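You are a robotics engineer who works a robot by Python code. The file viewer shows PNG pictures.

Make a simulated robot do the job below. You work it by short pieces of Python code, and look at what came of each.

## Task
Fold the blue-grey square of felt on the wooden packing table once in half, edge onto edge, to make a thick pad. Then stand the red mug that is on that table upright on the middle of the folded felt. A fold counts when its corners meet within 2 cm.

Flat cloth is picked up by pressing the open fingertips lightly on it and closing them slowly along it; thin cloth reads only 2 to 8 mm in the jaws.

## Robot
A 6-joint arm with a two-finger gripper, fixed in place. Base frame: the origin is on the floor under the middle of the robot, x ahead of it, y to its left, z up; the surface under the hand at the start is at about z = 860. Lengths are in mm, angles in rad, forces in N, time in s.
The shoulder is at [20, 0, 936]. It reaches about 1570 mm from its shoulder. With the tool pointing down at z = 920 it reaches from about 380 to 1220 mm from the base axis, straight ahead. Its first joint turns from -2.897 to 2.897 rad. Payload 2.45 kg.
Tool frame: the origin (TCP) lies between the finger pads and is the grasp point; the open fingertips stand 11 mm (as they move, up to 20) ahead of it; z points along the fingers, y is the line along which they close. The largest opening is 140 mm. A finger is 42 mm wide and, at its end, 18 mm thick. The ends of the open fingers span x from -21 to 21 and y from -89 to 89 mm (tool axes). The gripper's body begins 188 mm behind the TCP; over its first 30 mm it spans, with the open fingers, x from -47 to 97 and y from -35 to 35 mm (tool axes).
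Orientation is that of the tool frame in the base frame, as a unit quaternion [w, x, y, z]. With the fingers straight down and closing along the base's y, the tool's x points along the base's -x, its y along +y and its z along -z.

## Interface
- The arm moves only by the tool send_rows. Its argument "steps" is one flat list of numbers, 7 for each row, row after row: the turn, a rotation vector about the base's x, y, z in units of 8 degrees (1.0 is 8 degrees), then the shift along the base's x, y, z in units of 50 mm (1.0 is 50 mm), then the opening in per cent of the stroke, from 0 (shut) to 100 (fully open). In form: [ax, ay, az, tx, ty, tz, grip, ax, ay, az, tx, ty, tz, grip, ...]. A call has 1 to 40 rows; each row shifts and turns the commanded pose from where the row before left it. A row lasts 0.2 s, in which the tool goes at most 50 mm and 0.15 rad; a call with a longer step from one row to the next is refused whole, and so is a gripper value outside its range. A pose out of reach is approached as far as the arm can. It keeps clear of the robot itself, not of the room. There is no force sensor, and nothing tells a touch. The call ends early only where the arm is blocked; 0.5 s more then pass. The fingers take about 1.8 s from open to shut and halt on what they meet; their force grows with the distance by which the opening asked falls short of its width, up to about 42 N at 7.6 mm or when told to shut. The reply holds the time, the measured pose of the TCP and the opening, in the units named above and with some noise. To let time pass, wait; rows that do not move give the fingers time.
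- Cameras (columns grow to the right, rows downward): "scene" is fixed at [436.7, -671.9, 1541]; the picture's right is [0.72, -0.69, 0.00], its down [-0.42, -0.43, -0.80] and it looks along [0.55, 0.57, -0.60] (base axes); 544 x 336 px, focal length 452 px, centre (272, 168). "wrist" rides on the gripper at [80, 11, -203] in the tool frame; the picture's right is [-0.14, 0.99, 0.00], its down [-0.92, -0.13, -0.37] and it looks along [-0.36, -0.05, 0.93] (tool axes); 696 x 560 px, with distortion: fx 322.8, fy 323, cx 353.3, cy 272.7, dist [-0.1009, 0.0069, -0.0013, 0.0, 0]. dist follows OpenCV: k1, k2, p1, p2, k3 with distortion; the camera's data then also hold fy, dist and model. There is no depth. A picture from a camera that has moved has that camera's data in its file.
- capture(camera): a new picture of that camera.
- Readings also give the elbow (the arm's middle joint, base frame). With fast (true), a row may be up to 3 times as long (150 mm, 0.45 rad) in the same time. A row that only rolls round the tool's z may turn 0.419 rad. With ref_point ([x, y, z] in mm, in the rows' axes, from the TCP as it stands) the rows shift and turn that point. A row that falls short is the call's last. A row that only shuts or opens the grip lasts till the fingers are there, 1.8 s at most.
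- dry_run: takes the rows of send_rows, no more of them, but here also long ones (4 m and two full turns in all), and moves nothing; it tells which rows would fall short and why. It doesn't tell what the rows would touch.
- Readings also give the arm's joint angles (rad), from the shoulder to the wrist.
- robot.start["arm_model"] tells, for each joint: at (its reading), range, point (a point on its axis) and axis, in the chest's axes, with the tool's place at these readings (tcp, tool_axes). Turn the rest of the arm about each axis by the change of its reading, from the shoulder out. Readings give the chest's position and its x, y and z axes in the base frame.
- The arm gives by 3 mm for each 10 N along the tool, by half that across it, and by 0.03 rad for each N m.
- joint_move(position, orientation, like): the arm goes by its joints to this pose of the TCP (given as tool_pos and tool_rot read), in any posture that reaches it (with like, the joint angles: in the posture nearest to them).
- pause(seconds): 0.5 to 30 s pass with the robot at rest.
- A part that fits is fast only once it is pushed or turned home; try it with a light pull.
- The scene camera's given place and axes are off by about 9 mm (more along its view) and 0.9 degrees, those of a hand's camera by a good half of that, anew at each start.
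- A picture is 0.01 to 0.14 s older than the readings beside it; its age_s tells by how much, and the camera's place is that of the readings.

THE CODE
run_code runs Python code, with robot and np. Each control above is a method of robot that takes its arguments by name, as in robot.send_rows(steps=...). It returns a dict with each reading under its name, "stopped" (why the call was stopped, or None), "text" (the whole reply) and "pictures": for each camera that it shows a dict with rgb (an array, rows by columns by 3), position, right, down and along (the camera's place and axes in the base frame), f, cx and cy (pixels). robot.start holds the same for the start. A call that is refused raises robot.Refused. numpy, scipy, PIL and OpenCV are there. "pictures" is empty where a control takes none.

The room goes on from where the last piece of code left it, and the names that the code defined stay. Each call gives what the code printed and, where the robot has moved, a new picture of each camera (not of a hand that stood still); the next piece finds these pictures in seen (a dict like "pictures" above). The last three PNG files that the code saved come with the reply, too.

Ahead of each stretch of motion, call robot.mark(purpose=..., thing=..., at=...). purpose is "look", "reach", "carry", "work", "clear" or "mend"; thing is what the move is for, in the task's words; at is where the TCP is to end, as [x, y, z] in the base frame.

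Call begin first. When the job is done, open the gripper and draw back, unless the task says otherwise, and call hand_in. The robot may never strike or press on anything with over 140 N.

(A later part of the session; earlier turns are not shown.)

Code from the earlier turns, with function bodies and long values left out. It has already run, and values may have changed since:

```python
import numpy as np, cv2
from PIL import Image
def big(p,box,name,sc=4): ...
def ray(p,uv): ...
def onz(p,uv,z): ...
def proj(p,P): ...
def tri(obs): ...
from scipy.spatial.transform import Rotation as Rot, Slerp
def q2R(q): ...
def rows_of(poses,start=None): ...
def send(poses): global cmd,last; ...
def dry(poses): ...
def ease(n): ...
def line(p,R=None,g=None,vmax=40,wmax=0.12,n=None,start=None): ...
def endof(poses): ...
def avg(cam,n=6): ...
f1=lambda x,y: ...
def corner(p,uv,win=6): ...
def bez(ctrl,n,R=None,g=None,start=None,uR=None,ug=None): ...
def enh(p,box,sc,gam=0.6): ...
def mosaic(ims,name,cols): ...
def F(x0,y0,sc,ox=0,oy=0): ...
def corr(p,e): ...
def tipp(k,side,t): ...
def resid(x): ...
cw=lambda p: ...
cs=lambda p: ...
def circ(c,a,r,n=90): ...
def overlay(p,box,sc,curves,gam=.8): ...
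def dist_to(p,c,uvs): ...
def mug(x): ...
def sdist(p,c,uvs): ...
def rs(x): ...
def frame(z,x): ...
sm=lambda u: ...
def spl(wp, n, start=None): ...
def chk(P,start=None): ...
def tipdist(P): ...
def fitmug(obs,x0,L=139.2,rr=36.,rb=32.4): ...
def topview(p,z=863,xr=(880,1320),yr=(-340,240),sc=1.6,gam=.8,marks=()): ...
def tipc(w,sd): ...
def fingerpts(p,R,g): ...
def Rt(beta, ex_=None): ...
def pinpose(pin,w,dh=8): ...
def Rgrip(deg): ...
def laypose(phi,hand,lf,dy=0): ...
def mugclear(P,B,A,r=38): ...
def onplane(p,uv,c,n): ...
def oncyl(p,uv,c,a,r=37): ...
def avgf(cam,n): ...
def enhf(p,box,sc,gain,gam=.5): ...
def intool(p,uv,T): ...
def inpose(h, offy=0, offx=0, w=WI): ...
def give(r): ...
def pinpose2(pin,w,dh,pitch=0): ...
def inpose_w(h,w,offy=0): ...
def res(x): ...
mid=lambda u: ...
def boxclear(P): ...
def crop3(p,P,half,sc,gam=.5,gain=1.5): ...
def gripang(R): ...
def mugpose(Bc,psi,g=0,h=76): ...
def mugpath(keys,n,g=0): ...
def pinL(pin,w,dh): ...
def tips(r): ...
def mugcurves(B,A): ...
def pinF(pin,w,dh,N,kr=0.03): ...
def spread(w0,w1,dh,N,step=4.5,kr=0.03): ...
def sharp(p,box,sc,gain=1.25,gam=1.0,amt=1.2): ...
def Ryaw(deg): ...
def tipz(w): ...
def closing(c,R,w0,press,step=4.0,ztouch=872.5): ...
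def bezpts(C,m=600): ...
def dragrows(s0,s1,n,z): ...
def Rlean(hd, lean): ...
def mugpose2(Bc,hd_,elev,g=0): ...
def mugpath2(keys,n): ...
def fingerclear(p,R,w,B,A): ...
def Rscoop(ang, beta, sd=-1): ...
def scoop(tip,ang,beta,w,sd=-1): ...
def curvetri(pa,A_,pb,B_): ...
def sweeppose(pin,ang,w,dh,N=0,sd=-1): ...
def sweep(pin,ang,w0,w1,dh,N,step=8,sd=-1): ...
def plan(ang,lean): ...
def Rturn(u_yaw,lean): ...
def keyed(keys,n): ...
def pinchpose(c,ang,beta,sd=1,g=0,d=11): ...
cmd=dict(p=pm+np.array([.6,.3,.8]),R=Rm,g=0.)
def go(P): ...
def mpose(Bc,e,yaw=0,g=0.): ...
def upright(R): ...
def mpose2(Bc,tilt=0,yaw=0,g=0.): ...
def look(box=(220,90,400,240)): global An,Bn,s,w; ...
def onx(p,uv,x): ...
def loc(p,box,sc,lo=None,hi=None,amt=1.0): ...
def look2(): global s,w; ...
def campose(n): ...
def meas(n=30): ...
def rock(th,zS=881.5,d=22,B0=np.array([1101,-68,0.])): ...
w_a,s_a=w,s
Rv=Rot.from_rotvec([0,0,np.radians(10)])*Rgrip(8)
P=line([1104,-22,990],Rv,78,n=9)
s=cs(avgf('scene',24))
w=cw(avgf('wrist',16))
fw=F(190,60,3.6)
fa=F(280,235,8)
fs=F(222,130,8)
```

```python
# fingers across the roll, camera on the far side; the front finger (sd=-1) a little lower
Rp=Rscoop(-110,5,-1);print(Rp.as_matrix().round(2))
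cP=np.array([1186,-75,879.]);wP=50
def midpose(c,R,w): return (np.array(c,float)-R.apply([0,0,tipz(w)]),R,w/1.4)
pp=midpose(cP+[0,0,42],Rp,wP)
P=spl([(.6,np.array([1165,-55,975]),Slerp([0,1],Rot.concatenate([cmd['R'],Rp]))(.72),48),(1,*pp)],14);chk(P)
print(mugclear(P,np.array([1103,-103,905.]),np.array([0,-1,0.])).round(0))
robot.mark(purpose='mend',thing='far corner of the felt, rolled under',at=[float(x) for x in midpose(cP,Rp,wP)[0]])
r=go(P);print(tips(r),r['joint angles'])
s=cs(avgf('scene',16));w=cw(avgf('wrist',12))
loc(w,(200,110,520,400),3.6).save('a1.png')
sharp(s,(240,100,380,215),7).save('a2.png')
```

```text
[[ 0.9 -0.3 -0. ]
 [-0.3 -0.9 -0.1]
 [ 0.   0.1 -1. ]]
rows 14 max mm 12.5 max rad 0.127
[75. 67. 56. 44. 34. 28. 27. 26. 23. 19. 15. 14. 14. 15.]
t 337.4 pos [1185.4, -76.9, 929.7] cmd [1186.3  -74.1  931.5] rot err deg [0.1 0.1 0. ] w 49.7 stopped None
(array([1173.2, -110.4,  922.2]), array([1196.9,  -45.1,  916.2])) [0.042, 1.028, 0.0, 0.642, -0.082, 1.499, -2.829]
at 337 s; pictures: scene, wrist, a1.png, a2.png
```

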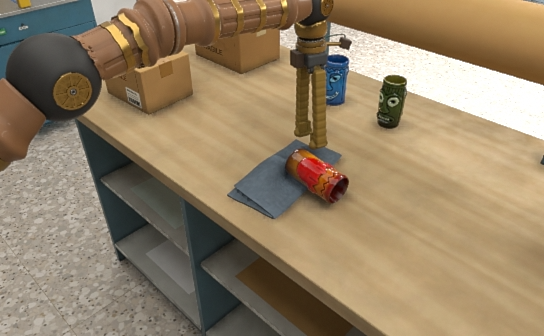

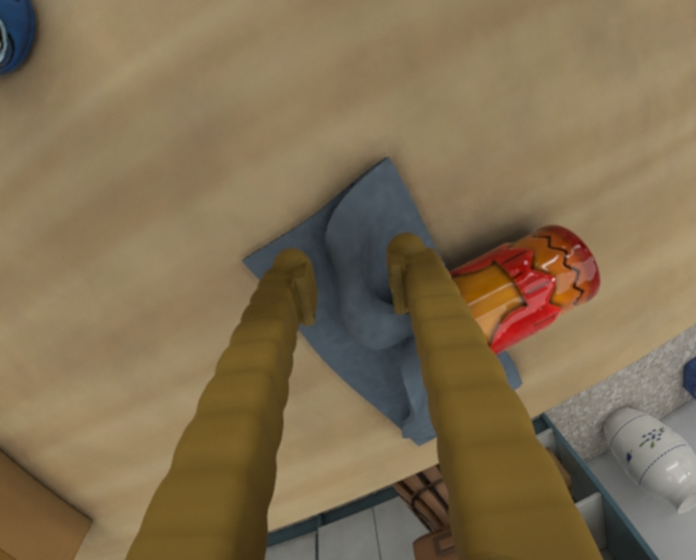

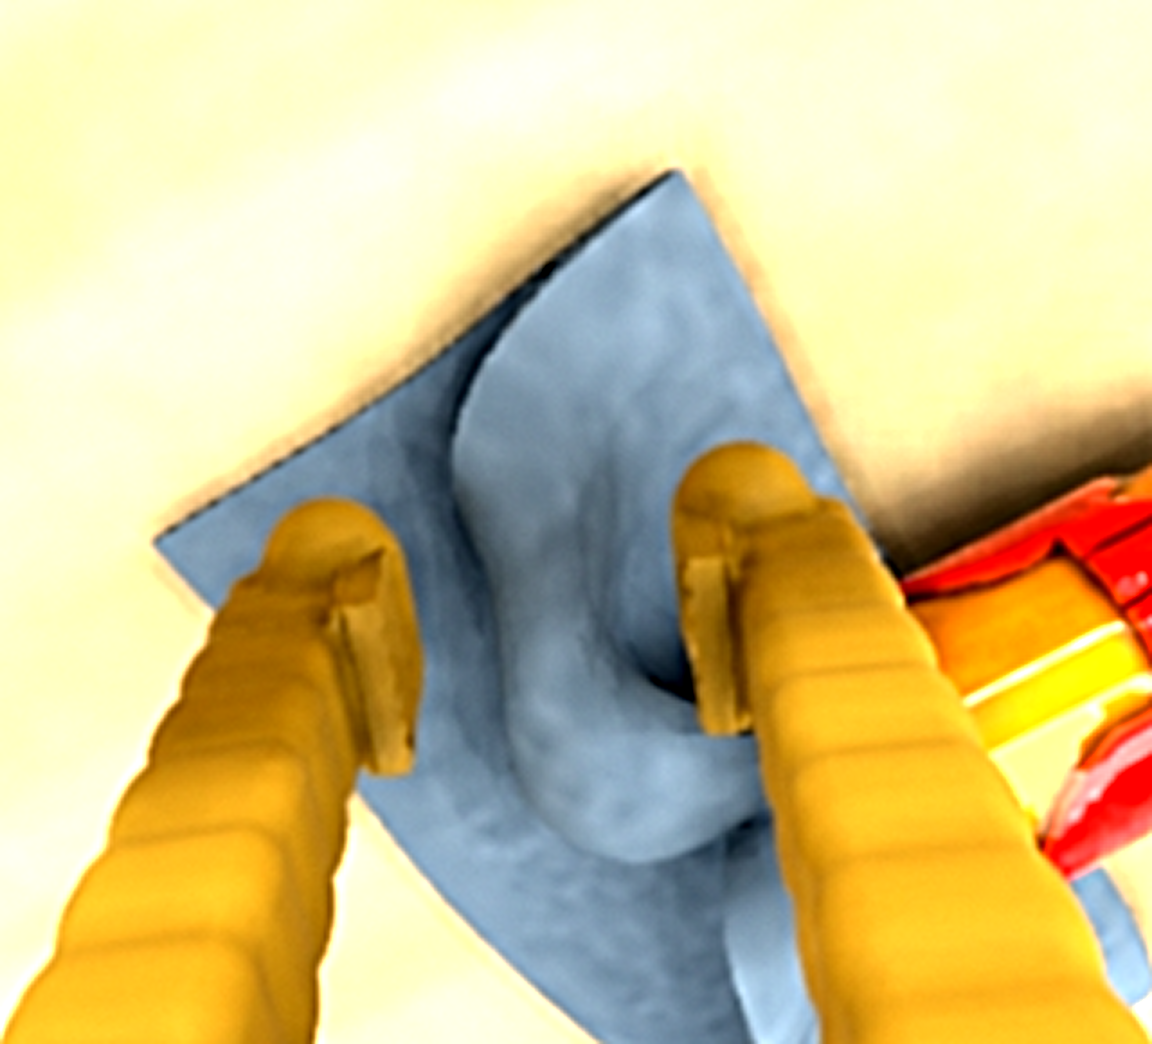

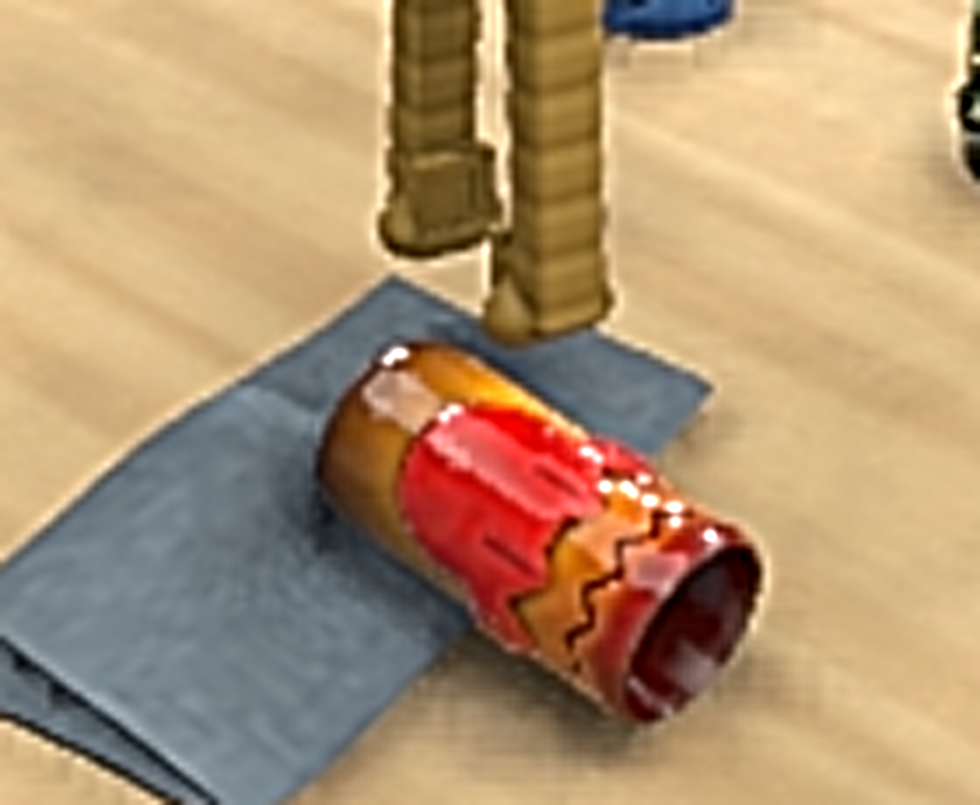

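```python
cP=np.array([1186,-72,880.])
P=line(*midpose(cP,Rp,wP),n=6)
for k,ww in enumerate([42,34,26,18,10,0]):
    p_,R_,g_=midpose(cP+np.array([-.3,-.8,.25])*(k+1),Rp,ww+8);P.append((p_,R_,ww/1.4))
chk(P)
r=go(P);print(tips(r),give(r))
s=cs(avgf('scene',16));w=cw(avgf('wrist',12))
loc(w,(200,110,520,400),3.6).save('a1.png')
sharp(s,(240,100,380,215),7).save('a2.png')
```

```text
rows 12 max mm 10.3 max rad 0.0
t 346.9 pos [1183.3, -78.7, 891.3] cmd [1184.5  -75.9  892.3] rot err deg [0.1 0.4 0.2] w 4.8 stopped None
(array([1178.7,  -91.2,  881.7]), array([1187.1,  -67.9,  879.5])) -1.2521165205094111
at 347 s; pictures: scene, wrist, a1.png, a2.png
```

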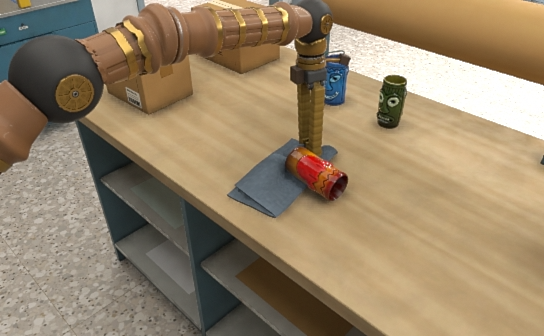

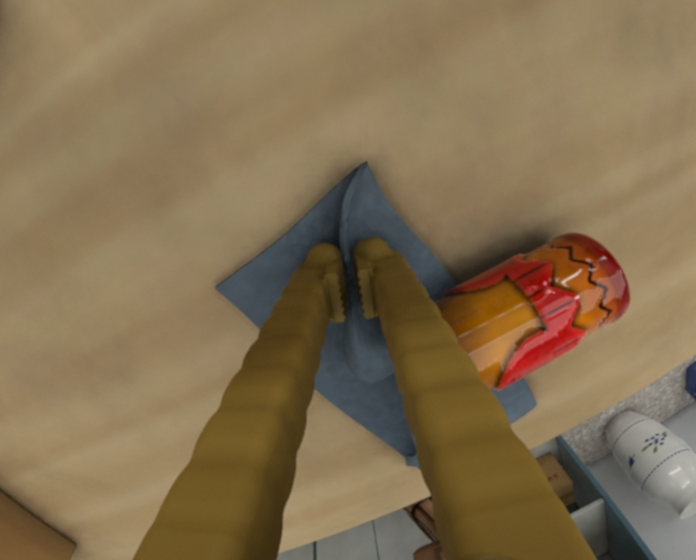

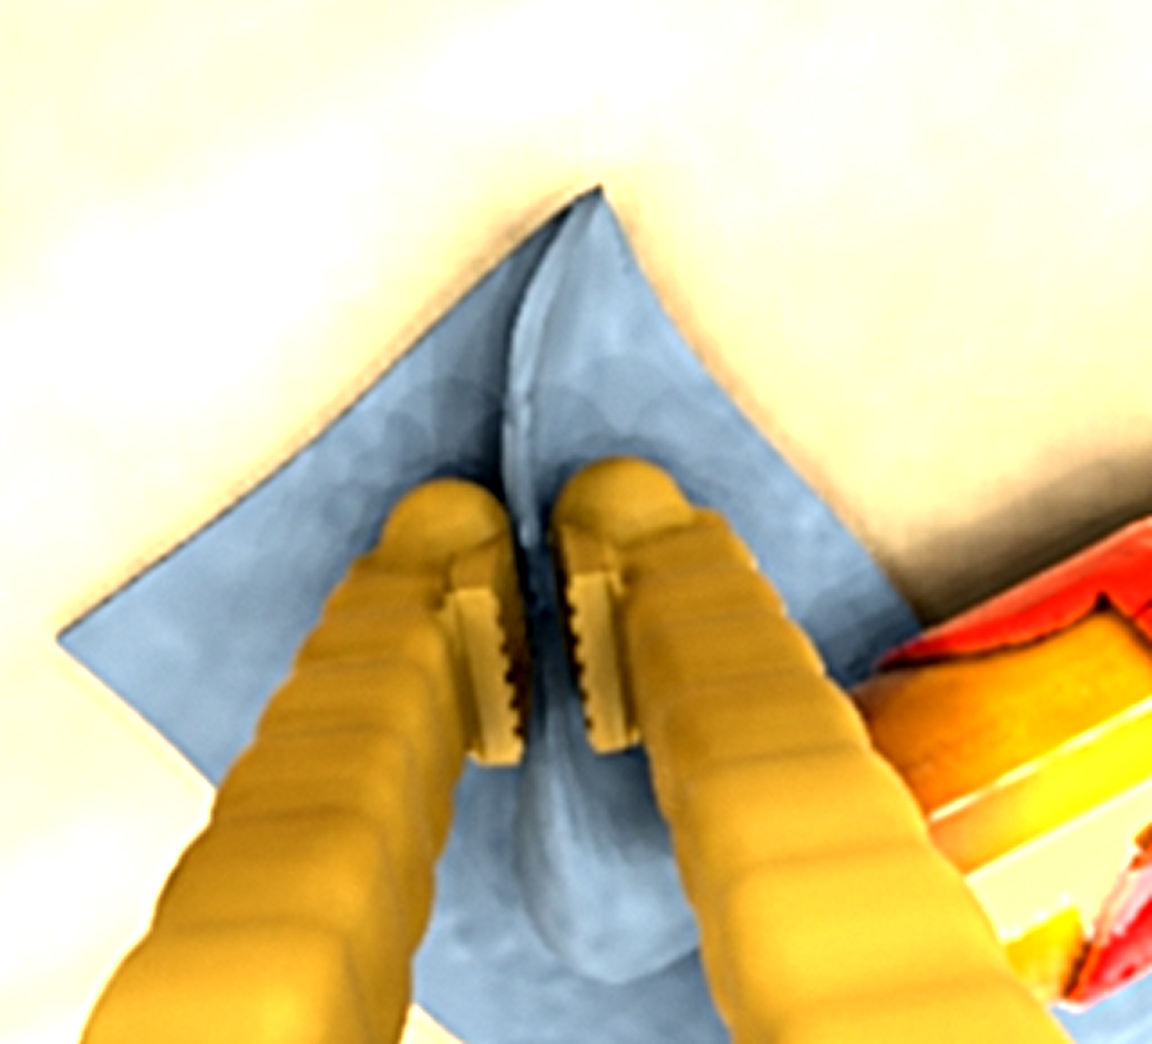

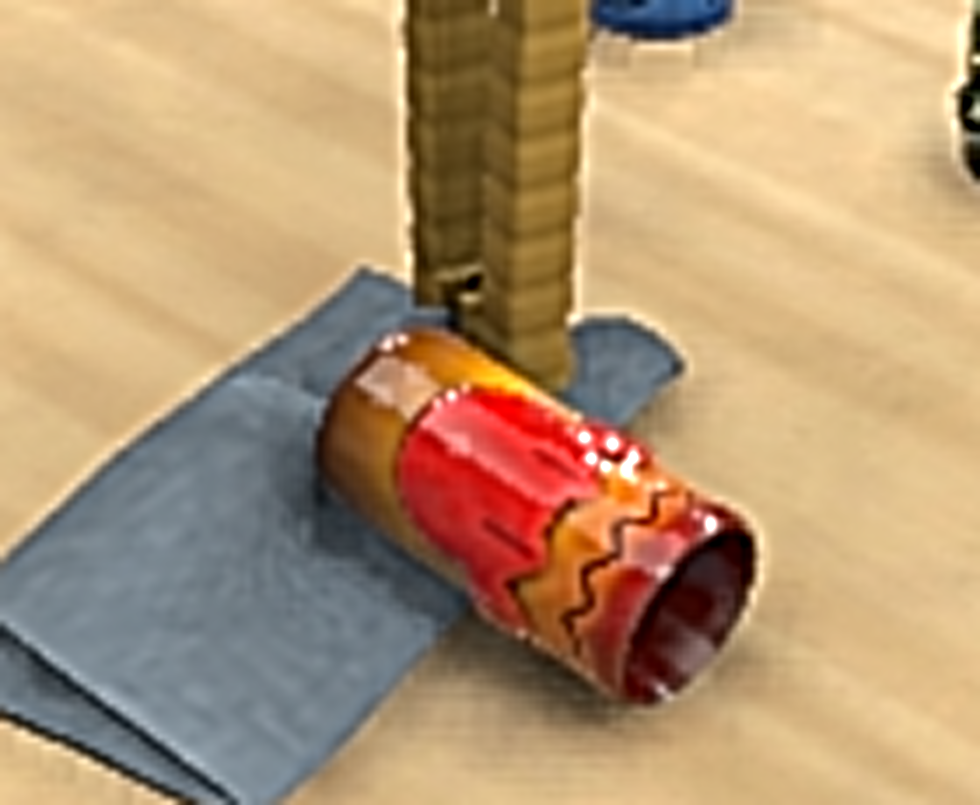

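```python
c0=cmd['p']+cmd['R'].apply([0,0,10.6])
for ang in (-112,-118,-124,-130):
    Rl=Rscoop(ang,-12,-1)
    P=line(*midpose(c0+[-4,2,46],Rl,0)[:2],n=8)
    t=robot.dry_run(steps=rows_of(P)[0])['text'];print(ang,t)
    if 'every row' in t: break
chk(P)
robot.mark(purpose='mend',thing='far corner of the felt, rolled under',at=[float(x) for x in P[-1][0]])
r=go(P);print(tips(r),give(r),r['joint angles'])
s=cs(avgf('scene',16));w=cw(avgf('wrist',12))
loc(w,(200,110,520,450),3.4).save('a1.png')
sharp(s,(240,100,380,215),7).save('a2.png')
```

```text
-112 every row is in reach
rows 8 max mm 8.8 max rad 0.057
t 349.1 pos [1177.2, -79.8, 938.5] cmd [1179.4  -76.8  938.1] rot err deg [ 0.2 -0.  -0. ] w 6.3 stopped None
(array([1173.2,  -89.6,  925.2]), array([1182.9,  -65.8,  930.7])) 1.1122412344835944 [0.124, 0.937, 0.0, 0.829, 0.213, 1.326, -2.93]
at 351 s; pictures: scene, wrist, a1.png, a2.png
```

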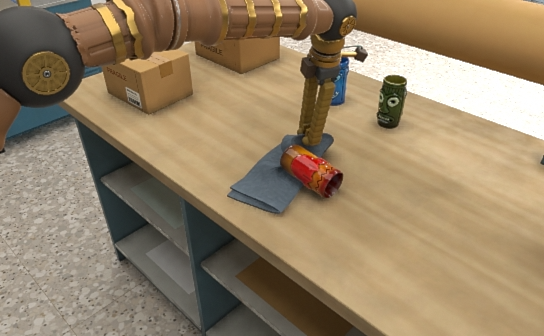

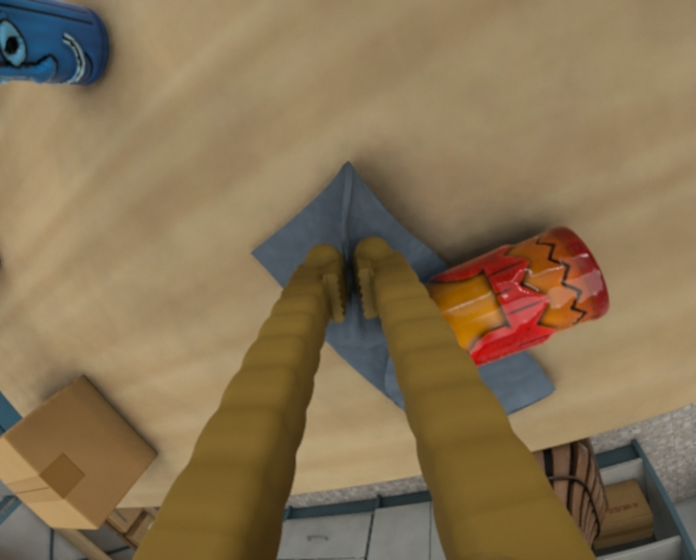

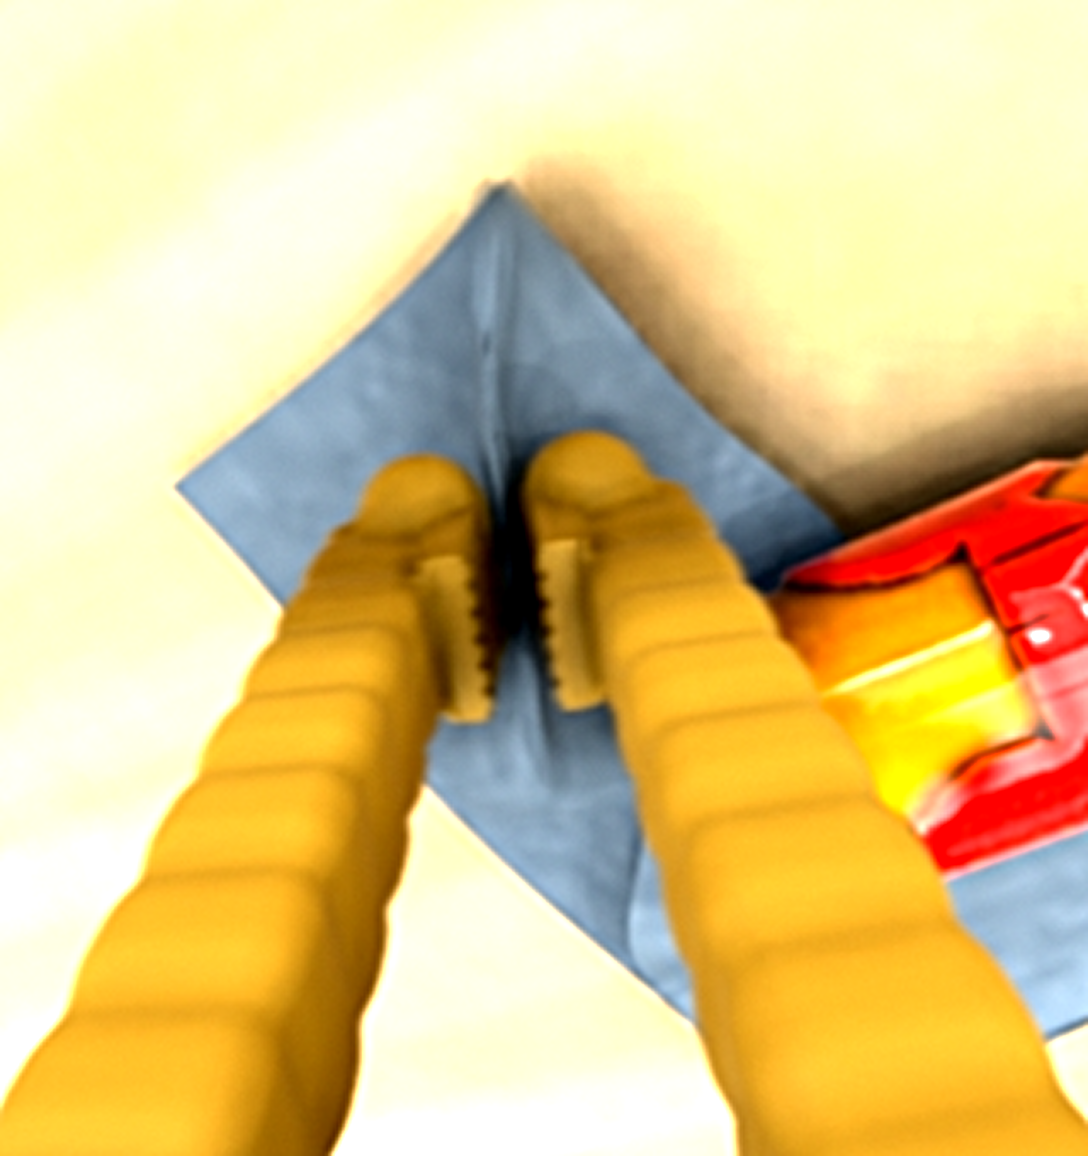

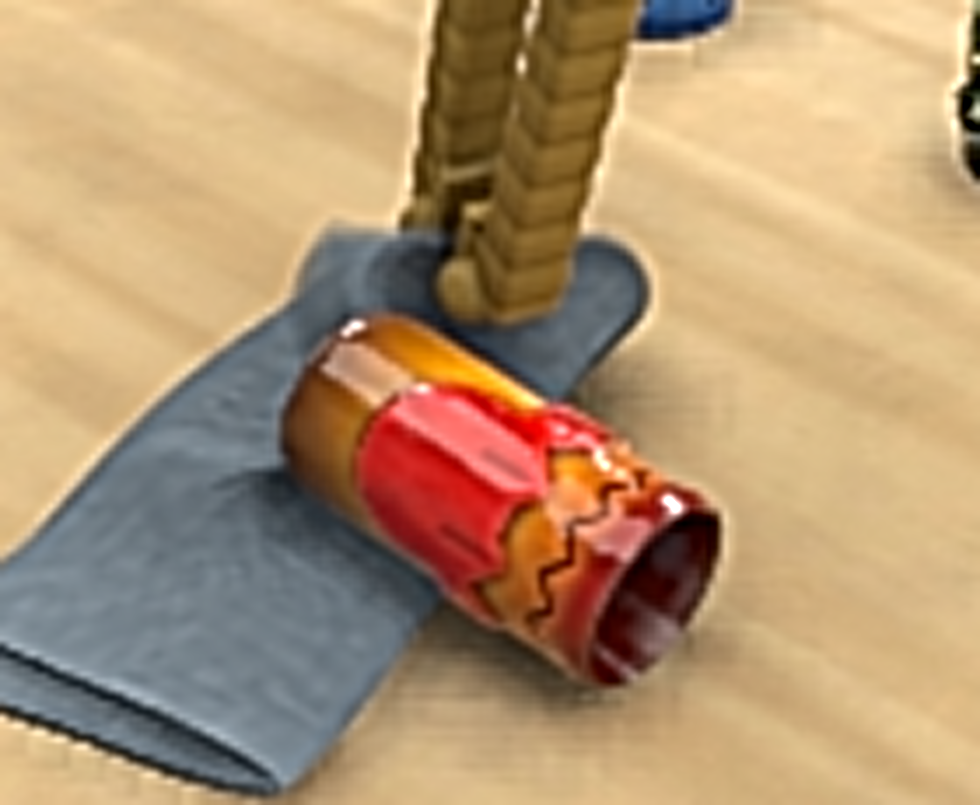

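```python
s=cs(avgf('scene',24));w=cw(avgf('wrist',16))
fw=F(200,110,3.4);fs=F(240,100,7)
print('FR',[onz(w,fw(177,487),z).round(0).tolist() for z in (866,880,900)])
for q in [(600,235),(635,255),(648,290),(630,325)]: print(tri([(w,fw(503,185)),(s,fs(*q))]))
loc(w,(240,150,450,420),4.5,amt=1.3).save('a1.png')
loc(s,(222,115,355,220),8).save('a2.png')
topview(w,868,xr=(880,1300),yr=(-280,60),sc=2.4).save('a3.png')
```

```text
FR [[1220.0, 26.0, 866.0], [1221.0, 16.0, 880.0], [1222.0, 2.0, 900.0]]
(array([1236.2,  -99.6,  919.1]), [np.float64(10.97988568788354), np.float64(10.979885687883499)])
(array([1240. , -104.6,  913.2]), [np.float64(3.8005734268883353), np.float64(3.8005734268882576)])
(array([1242.7, -104.8,  898.2]), [np.float64(0.40869821896130243), np.float64(0.40869821896121505)])
(array([1243. ,  -99.3,  879.4]), [np.float64(0.796494086066234), np.float64(0.7964940860661113)])
at 356 s; pictures: a1.png, a2.png, a3.png
```

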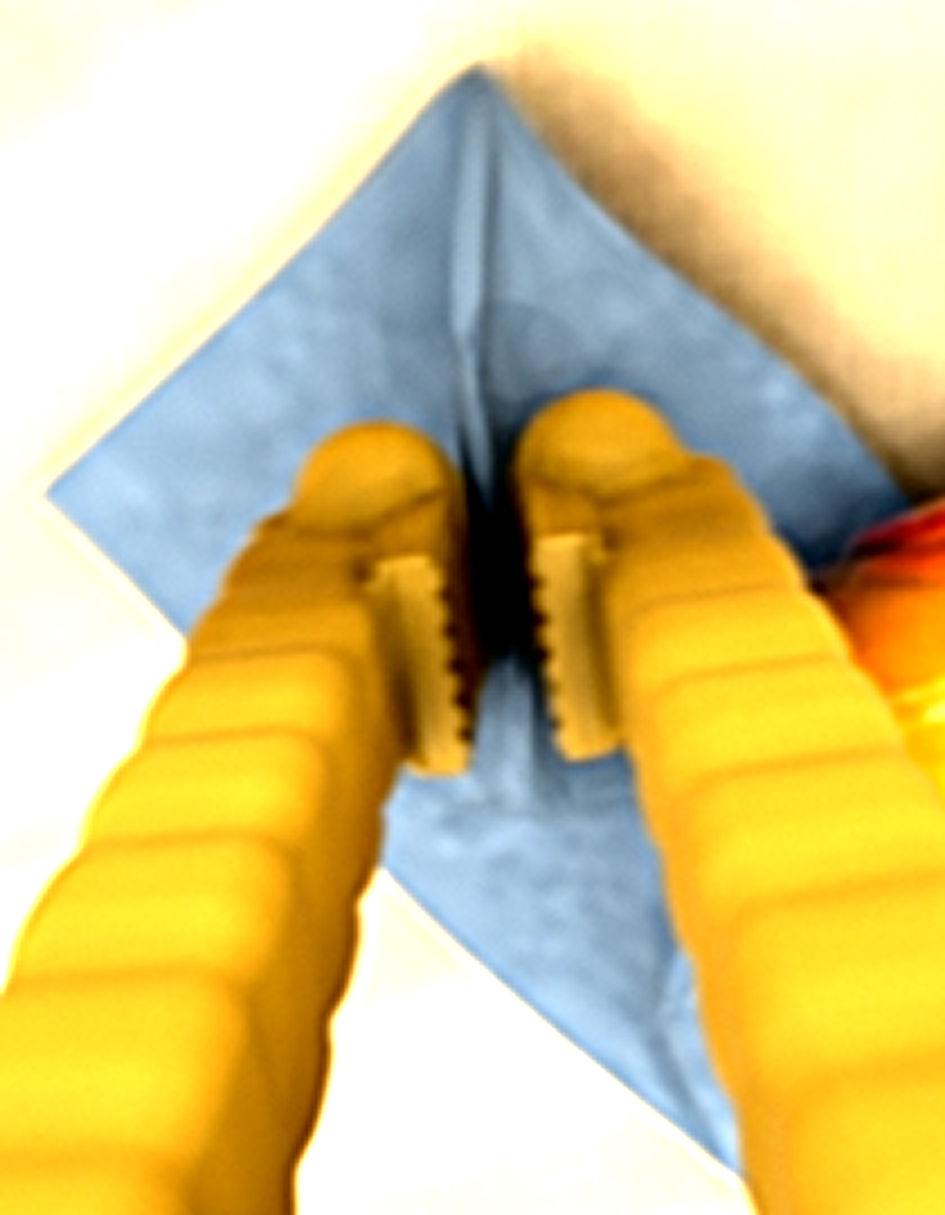

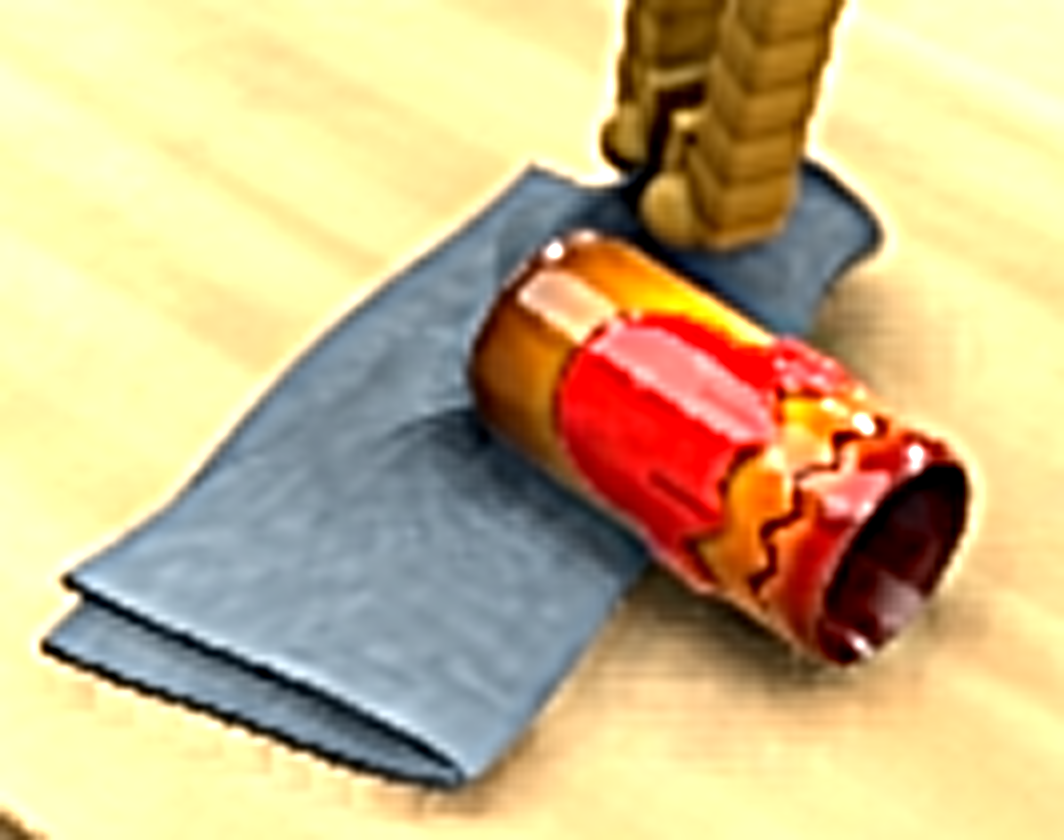

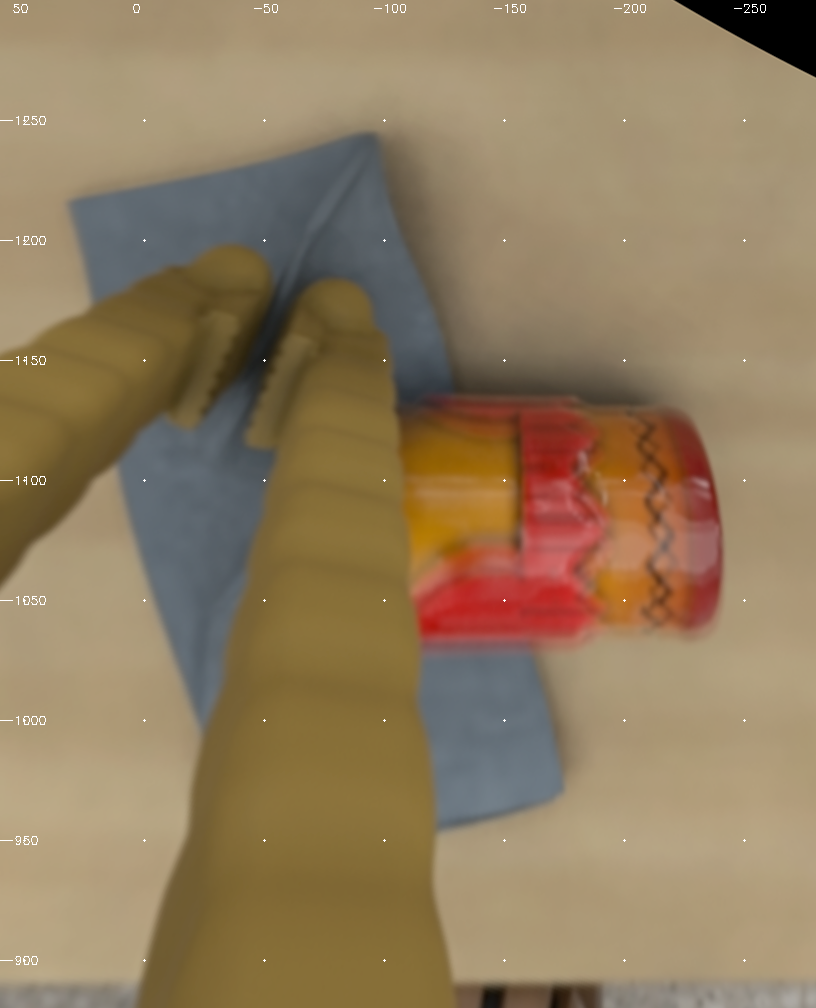

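```python
s=cs(avgf('scene',24));w=cw(avgf('wrist',24))
def locg(p,box,sc,amt=.8,pl=1,ph=99.7):
    a=p['f32'][box[1]:box[3],box[0]:box[2]].astype(np.float32)
    a=cv2.resize(a,None,fx=sc,fy=sc,interpolation=cv2.INTER_CUBIC)
    m=(a[...,2]>a[...,0]+2);g=np.log(np.maximum(a.mean(2),3))
    lo,hi=np.percentile(g[m],[pl,ph]);mf=m.astype(np.float32)
    bl=cv2.GaussianBlur(g*mf,(0,0),sc*4)/np.maximum(cv2.GaussianBlur(mf,(0,0),sc*4),1e-3)
    o=np.clip((g+amt*(g-bl)-lo)/(hi-lo)*.9+.03,0,1)*255
    out=np.repeat(o[...,None],3,2);out[~m]=a[~m]*.6
    return Image.fromarray(np.clip(out,0,255).astype(np.uint8))
locg(w,(300,300,430,430),8,amt=1.5,pl=4).save('a1.png')
locg(w,(290,155,410,290),8,amt=1.5,pl=4).save('a2.png')
locg(s,(255,122,345,185),12,amt=1.0).save('a3.png')
```

```text
at 362 s; pictures: a1.png, a2.png, a3.png
```

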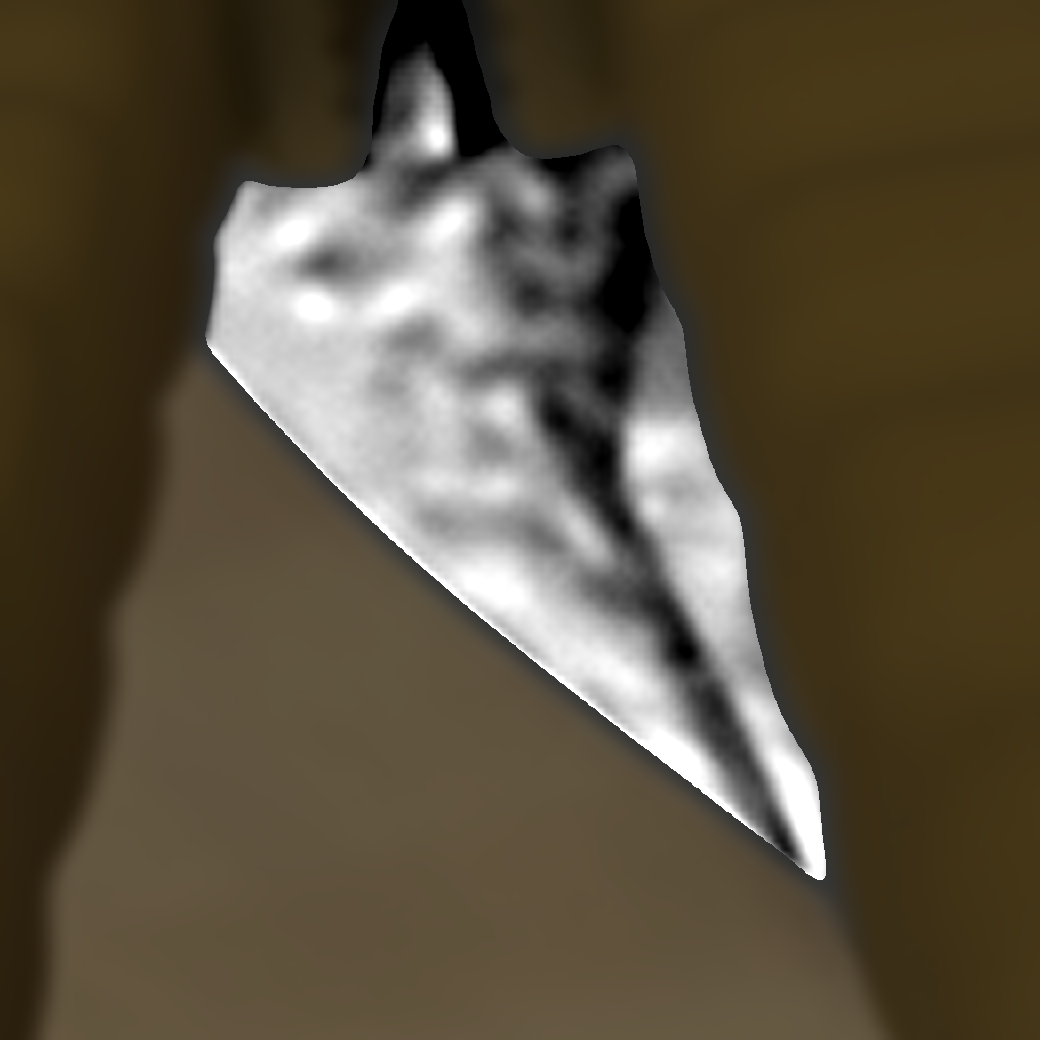

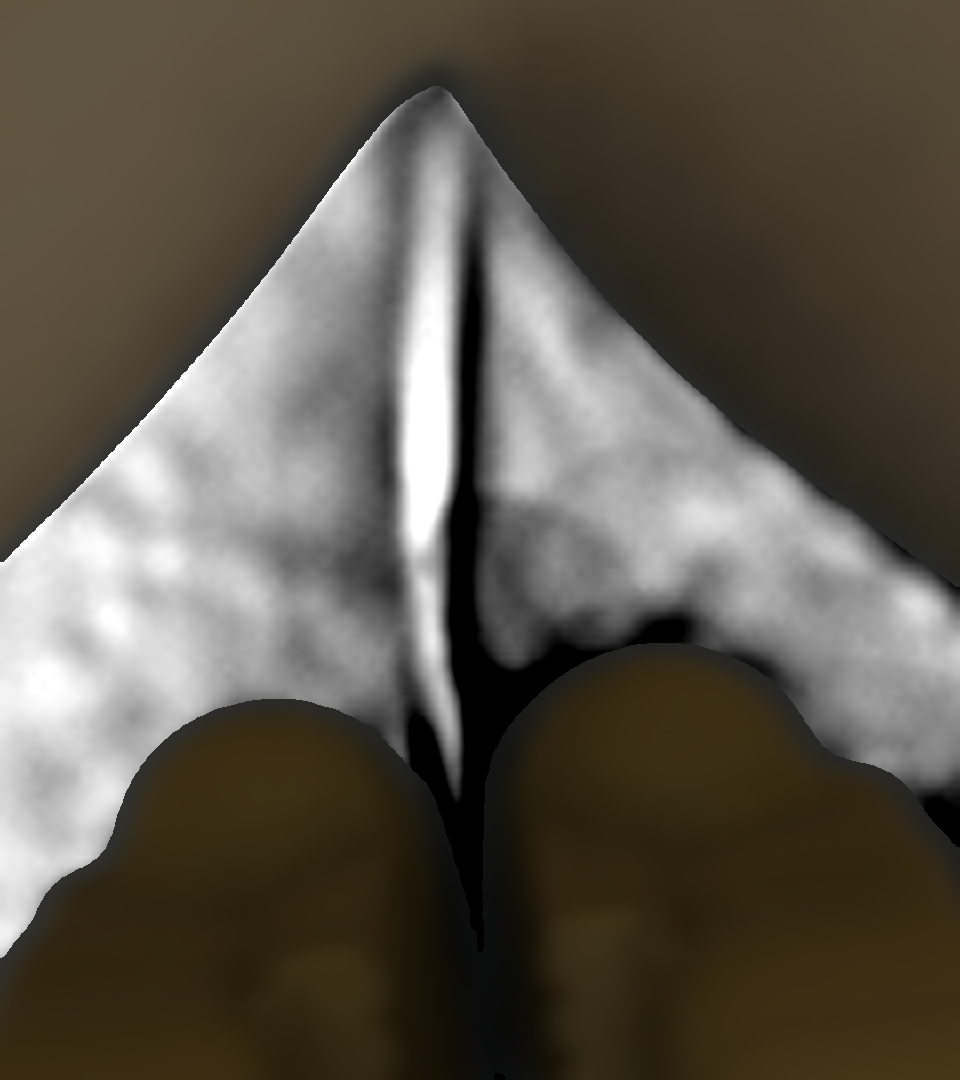

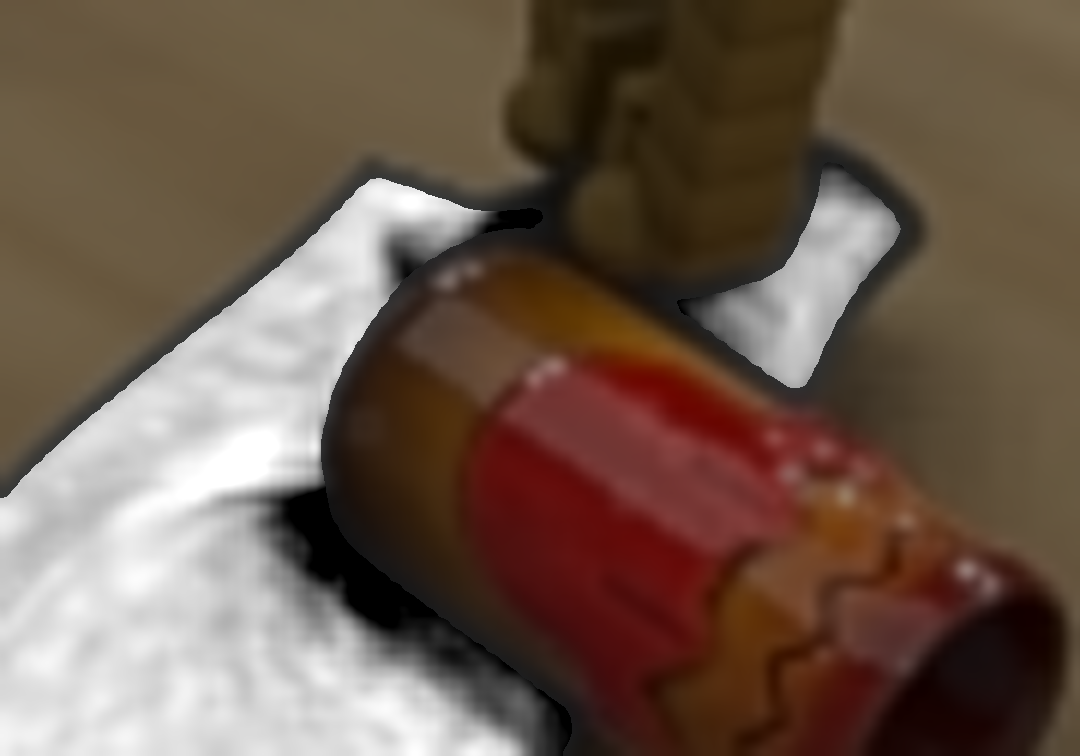

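```python
c0=cmd['p']+cmd['R'].apply([0,0,10.6])
for ang in (-112,-118,-124,-130,-136):
    Rl=Rscoop(ang,-42,-1)
    P=line(*midpose(c0+[0,6,-2],Rl,0)[:2],n=8)
    t=robot.dry_run(steps=rows_of(P)[0])['text'];print(ang,t)
    if 'every row' in t: break
chk(P);print(mugclear(P,np.array([1098,-88,912.]),np.array([0,-1,-.08])).round(0))
r=go(P);print(tips(r),give(r),r['joint angles'])
s=cs(avgf('scene',6));w=cw(avgf('wrist',6))
loc(w,(200,110,520,450),3.4).save('a1.png')
sharp(s,(220,100,380,215),7).save('a2.png')
```

```text
-112 would fall short: row 4, 5, 6 (row 4: joint 6 at its end (1 is at the shoulder); short by 2.0 mm and 0.105 rad; another posture of the arm reaches the last pose)
-118 would fall short: row 4, 5, 6 (row 4: joint 6 at its end (1 is at the shoulder); short by 2.0 mm and 0.052 rad; another posture of the arm reaches the last pose)
-124 would fall short: row 5, 6 (row 5: joint 6 at its end (1 is at the shoulder); short by 2.0 mm and 0.105 rad; another posture of the arm reaches the last pose)
-130 would fall short: row 6 (row 6: joint 6 at its end (1 is at the shoulder); short by 3.0 mm and 0.105 rad; another posture of the arm reaches the last pose)
-136 would fall short: row 7 (row 7: joint 6 at its end (1 is at the shoulder); short by 3.0 mm and 0.087 rad; another posture of the arm reaches the last pose)
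rows 8 max mm 1.3 max rad 0.128
[22. 21. 19. 17. 14. 11.  9.  8.]
Traceback (most recent call last):
  File "code195", line 9, in <module>
    r=go(P);print(tips(r),give(r),r['joint angles'])
  File "code161", line 7, in go
    raise Exception(t)
Exception: would fall short: row 7 (row 7: joint 6 at its end (1 is at the shoulder); short by 3.0 mm and 0.087 rad; another posture of the arm reaches the last pose)
at 365 s; pictures: scene, wrist
```

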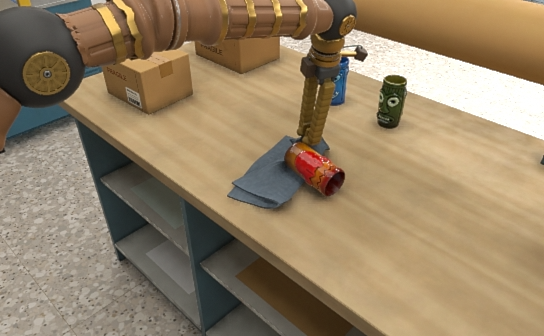

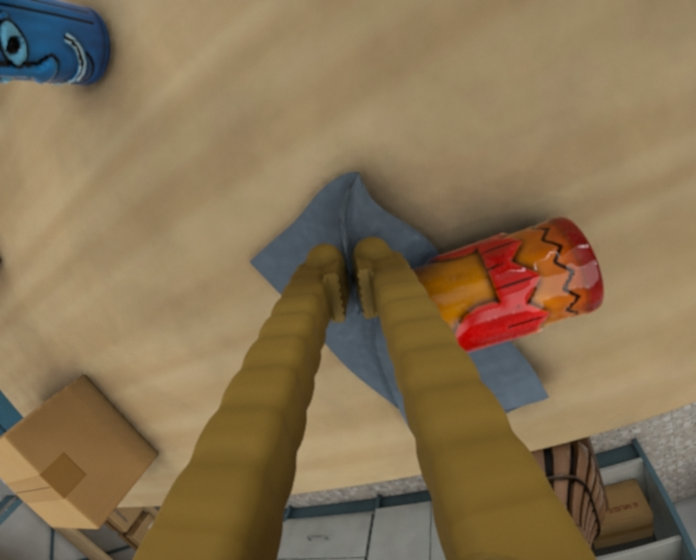

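```python
c0=cmd['p']+cmd['R'].apply([0,0,10.6])
for ang,be in ((-125,-28),(-130,-30),(-135,-30),(-135,-25),(-140,-25)):
    Rl=Rscoop(ang,be,-1)
    P=spl([(.5,*midpose(c0+[0,3,-6],Rscoop((ang-112)/2-4,(be-12)/2,-1),0)),(1,*midpose(c0+[2,4,-20],Rl,0))],8)
    t=robot.dry_run(steps=rows_of(P)[0])['text'];print(ang,be,t)
    if 'every row' in t: break
chk(P);print(mugclear(P,np.array([1103,-88,912.]),np.array([0,-1,-.08])).round(0))
r=go(P);print(tips(r),give(r),r['joint angles'])
s=cs(avgf('scene',4));w=cw(avgf('wrist',4))
loc(w,(200,110,520,450),3.4).save('a1.png')
sharp(s,(220,100,380,225),7).save('a2.png')
```

```text
-125 -28 every row is in reach
rows 8 max mm 4.9 max rad 0.077
[17. 16. 14. 13. 11. 10.  8.  7.]
t 371.6 pos [1177.2, -79.1, 922.9] cmd [1179.3  -74.9  917.1] rot err deg [0.4 0.1 0. ] w 3.9 stopped None
(array([1174. ,  -83.5,  907.8]), array([1186.1,  -66.3,  919.1])) 7.296087886439792 [0.188, 0.857, 0.0, 1.084, 0.524, 1.052, -2.95]
at 372 s; pictures: scene, wrist, a1.png, a2.png
```

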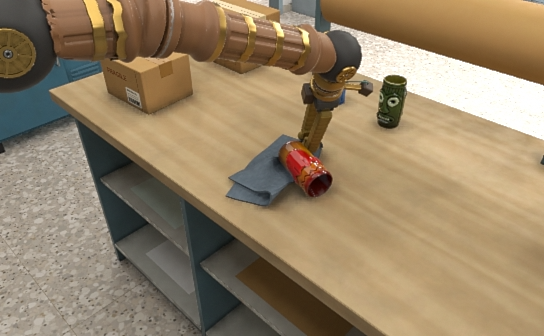

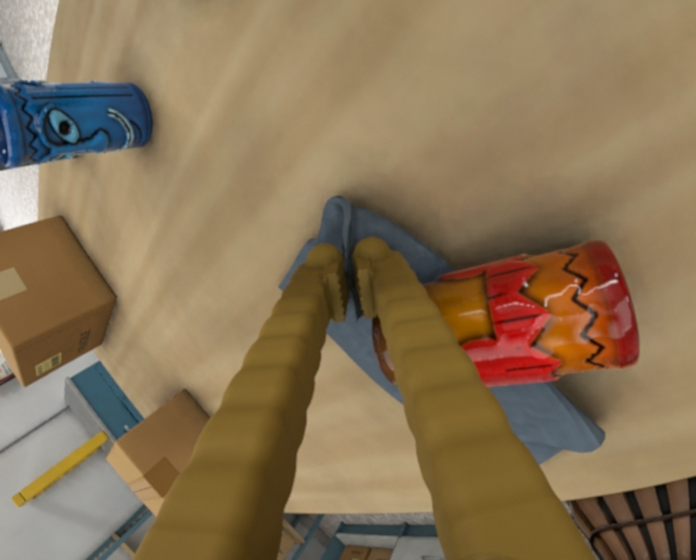

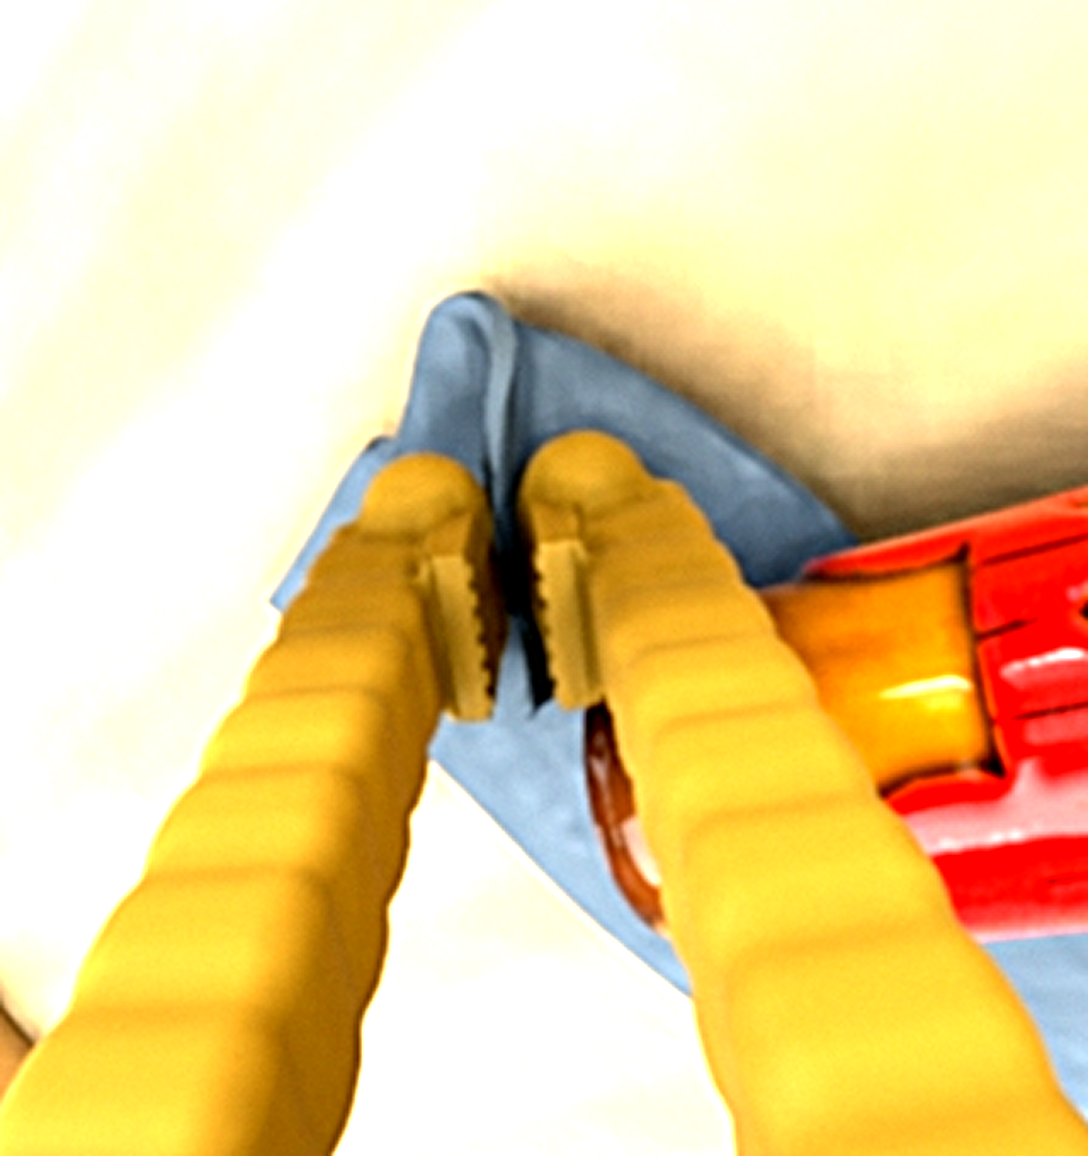

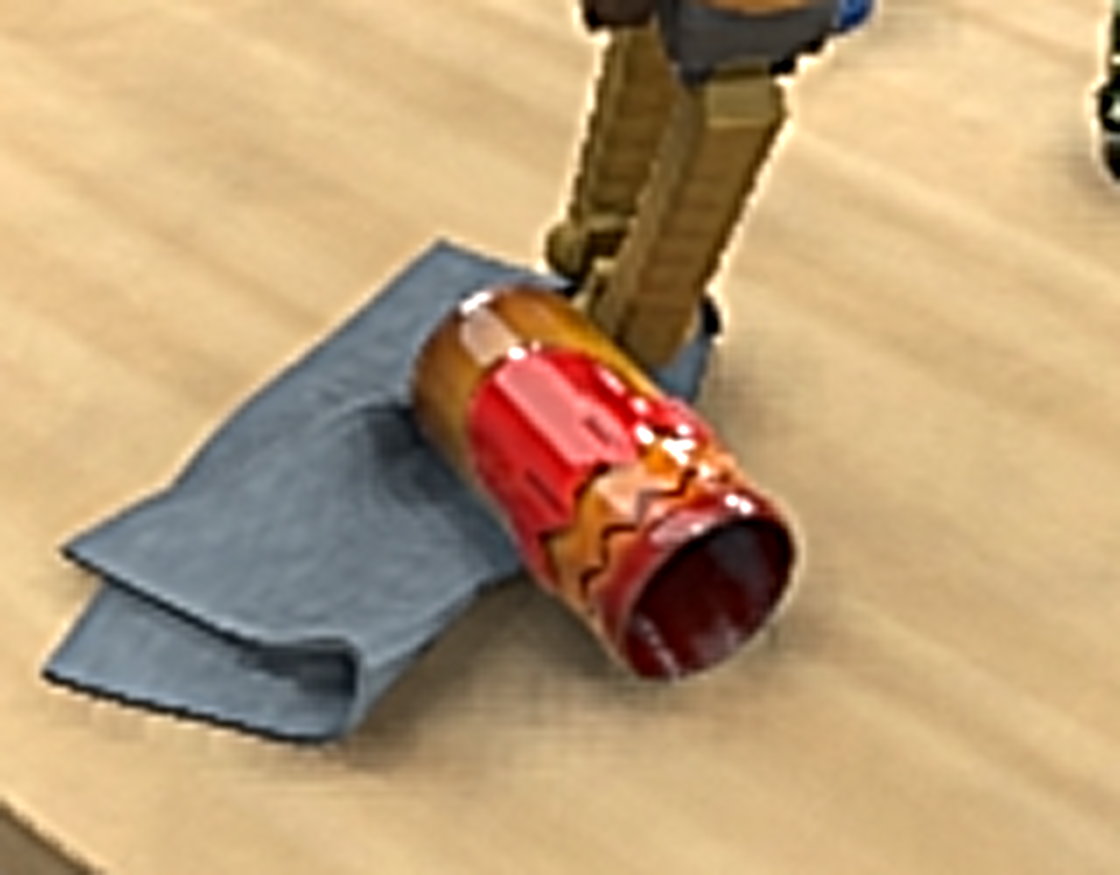

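```python
p0=cmd['p'];Rl=cmd['R']
P=[(p0+[2,2,4],Rl,0.),(p0+[5,5,9],Rl,0.),(p0+[5,5,9],Rl,12.)]
st=dict(p=P[-1][0],R=Rl,g=12.)
Rv=Rot.from_rotvec([0,0,np.radians(10)])*Rgrip(5)
P+=spl([(.3,p0+[8,4,48],Rscoop(-128,-22,-1),16),(1,np.array([1115,5,1000]),Rv,70)],14,st);chk(P)
robot.mark(purpose='clear',thing='far corner of the felt',at=[1115,5,1000])
r=go(P)
s=cs(avgf('scene',8));w=cw(avgf('wrist',8))
loc(w,(170,30,560,300),3.4).save('a1.png')
loc(s,(218,120,360,225),8).save('a2.png')
topview(w,872,xr=(880,1300),yr=(-280,60),sc=2.6).save('a3.png')
```

```text
rows 17 max mm 16.3 max rad 0.129
t 376.9 pos [1111.5, 1.3, 1005.6] cmd [1115.    5. 1000.] rot err deg [ 0.2 -0.5 -0.2] w 100.9 stopped None
at 377 s; pictures: scene, wrist, a1.png, a2.png, a3.png
```

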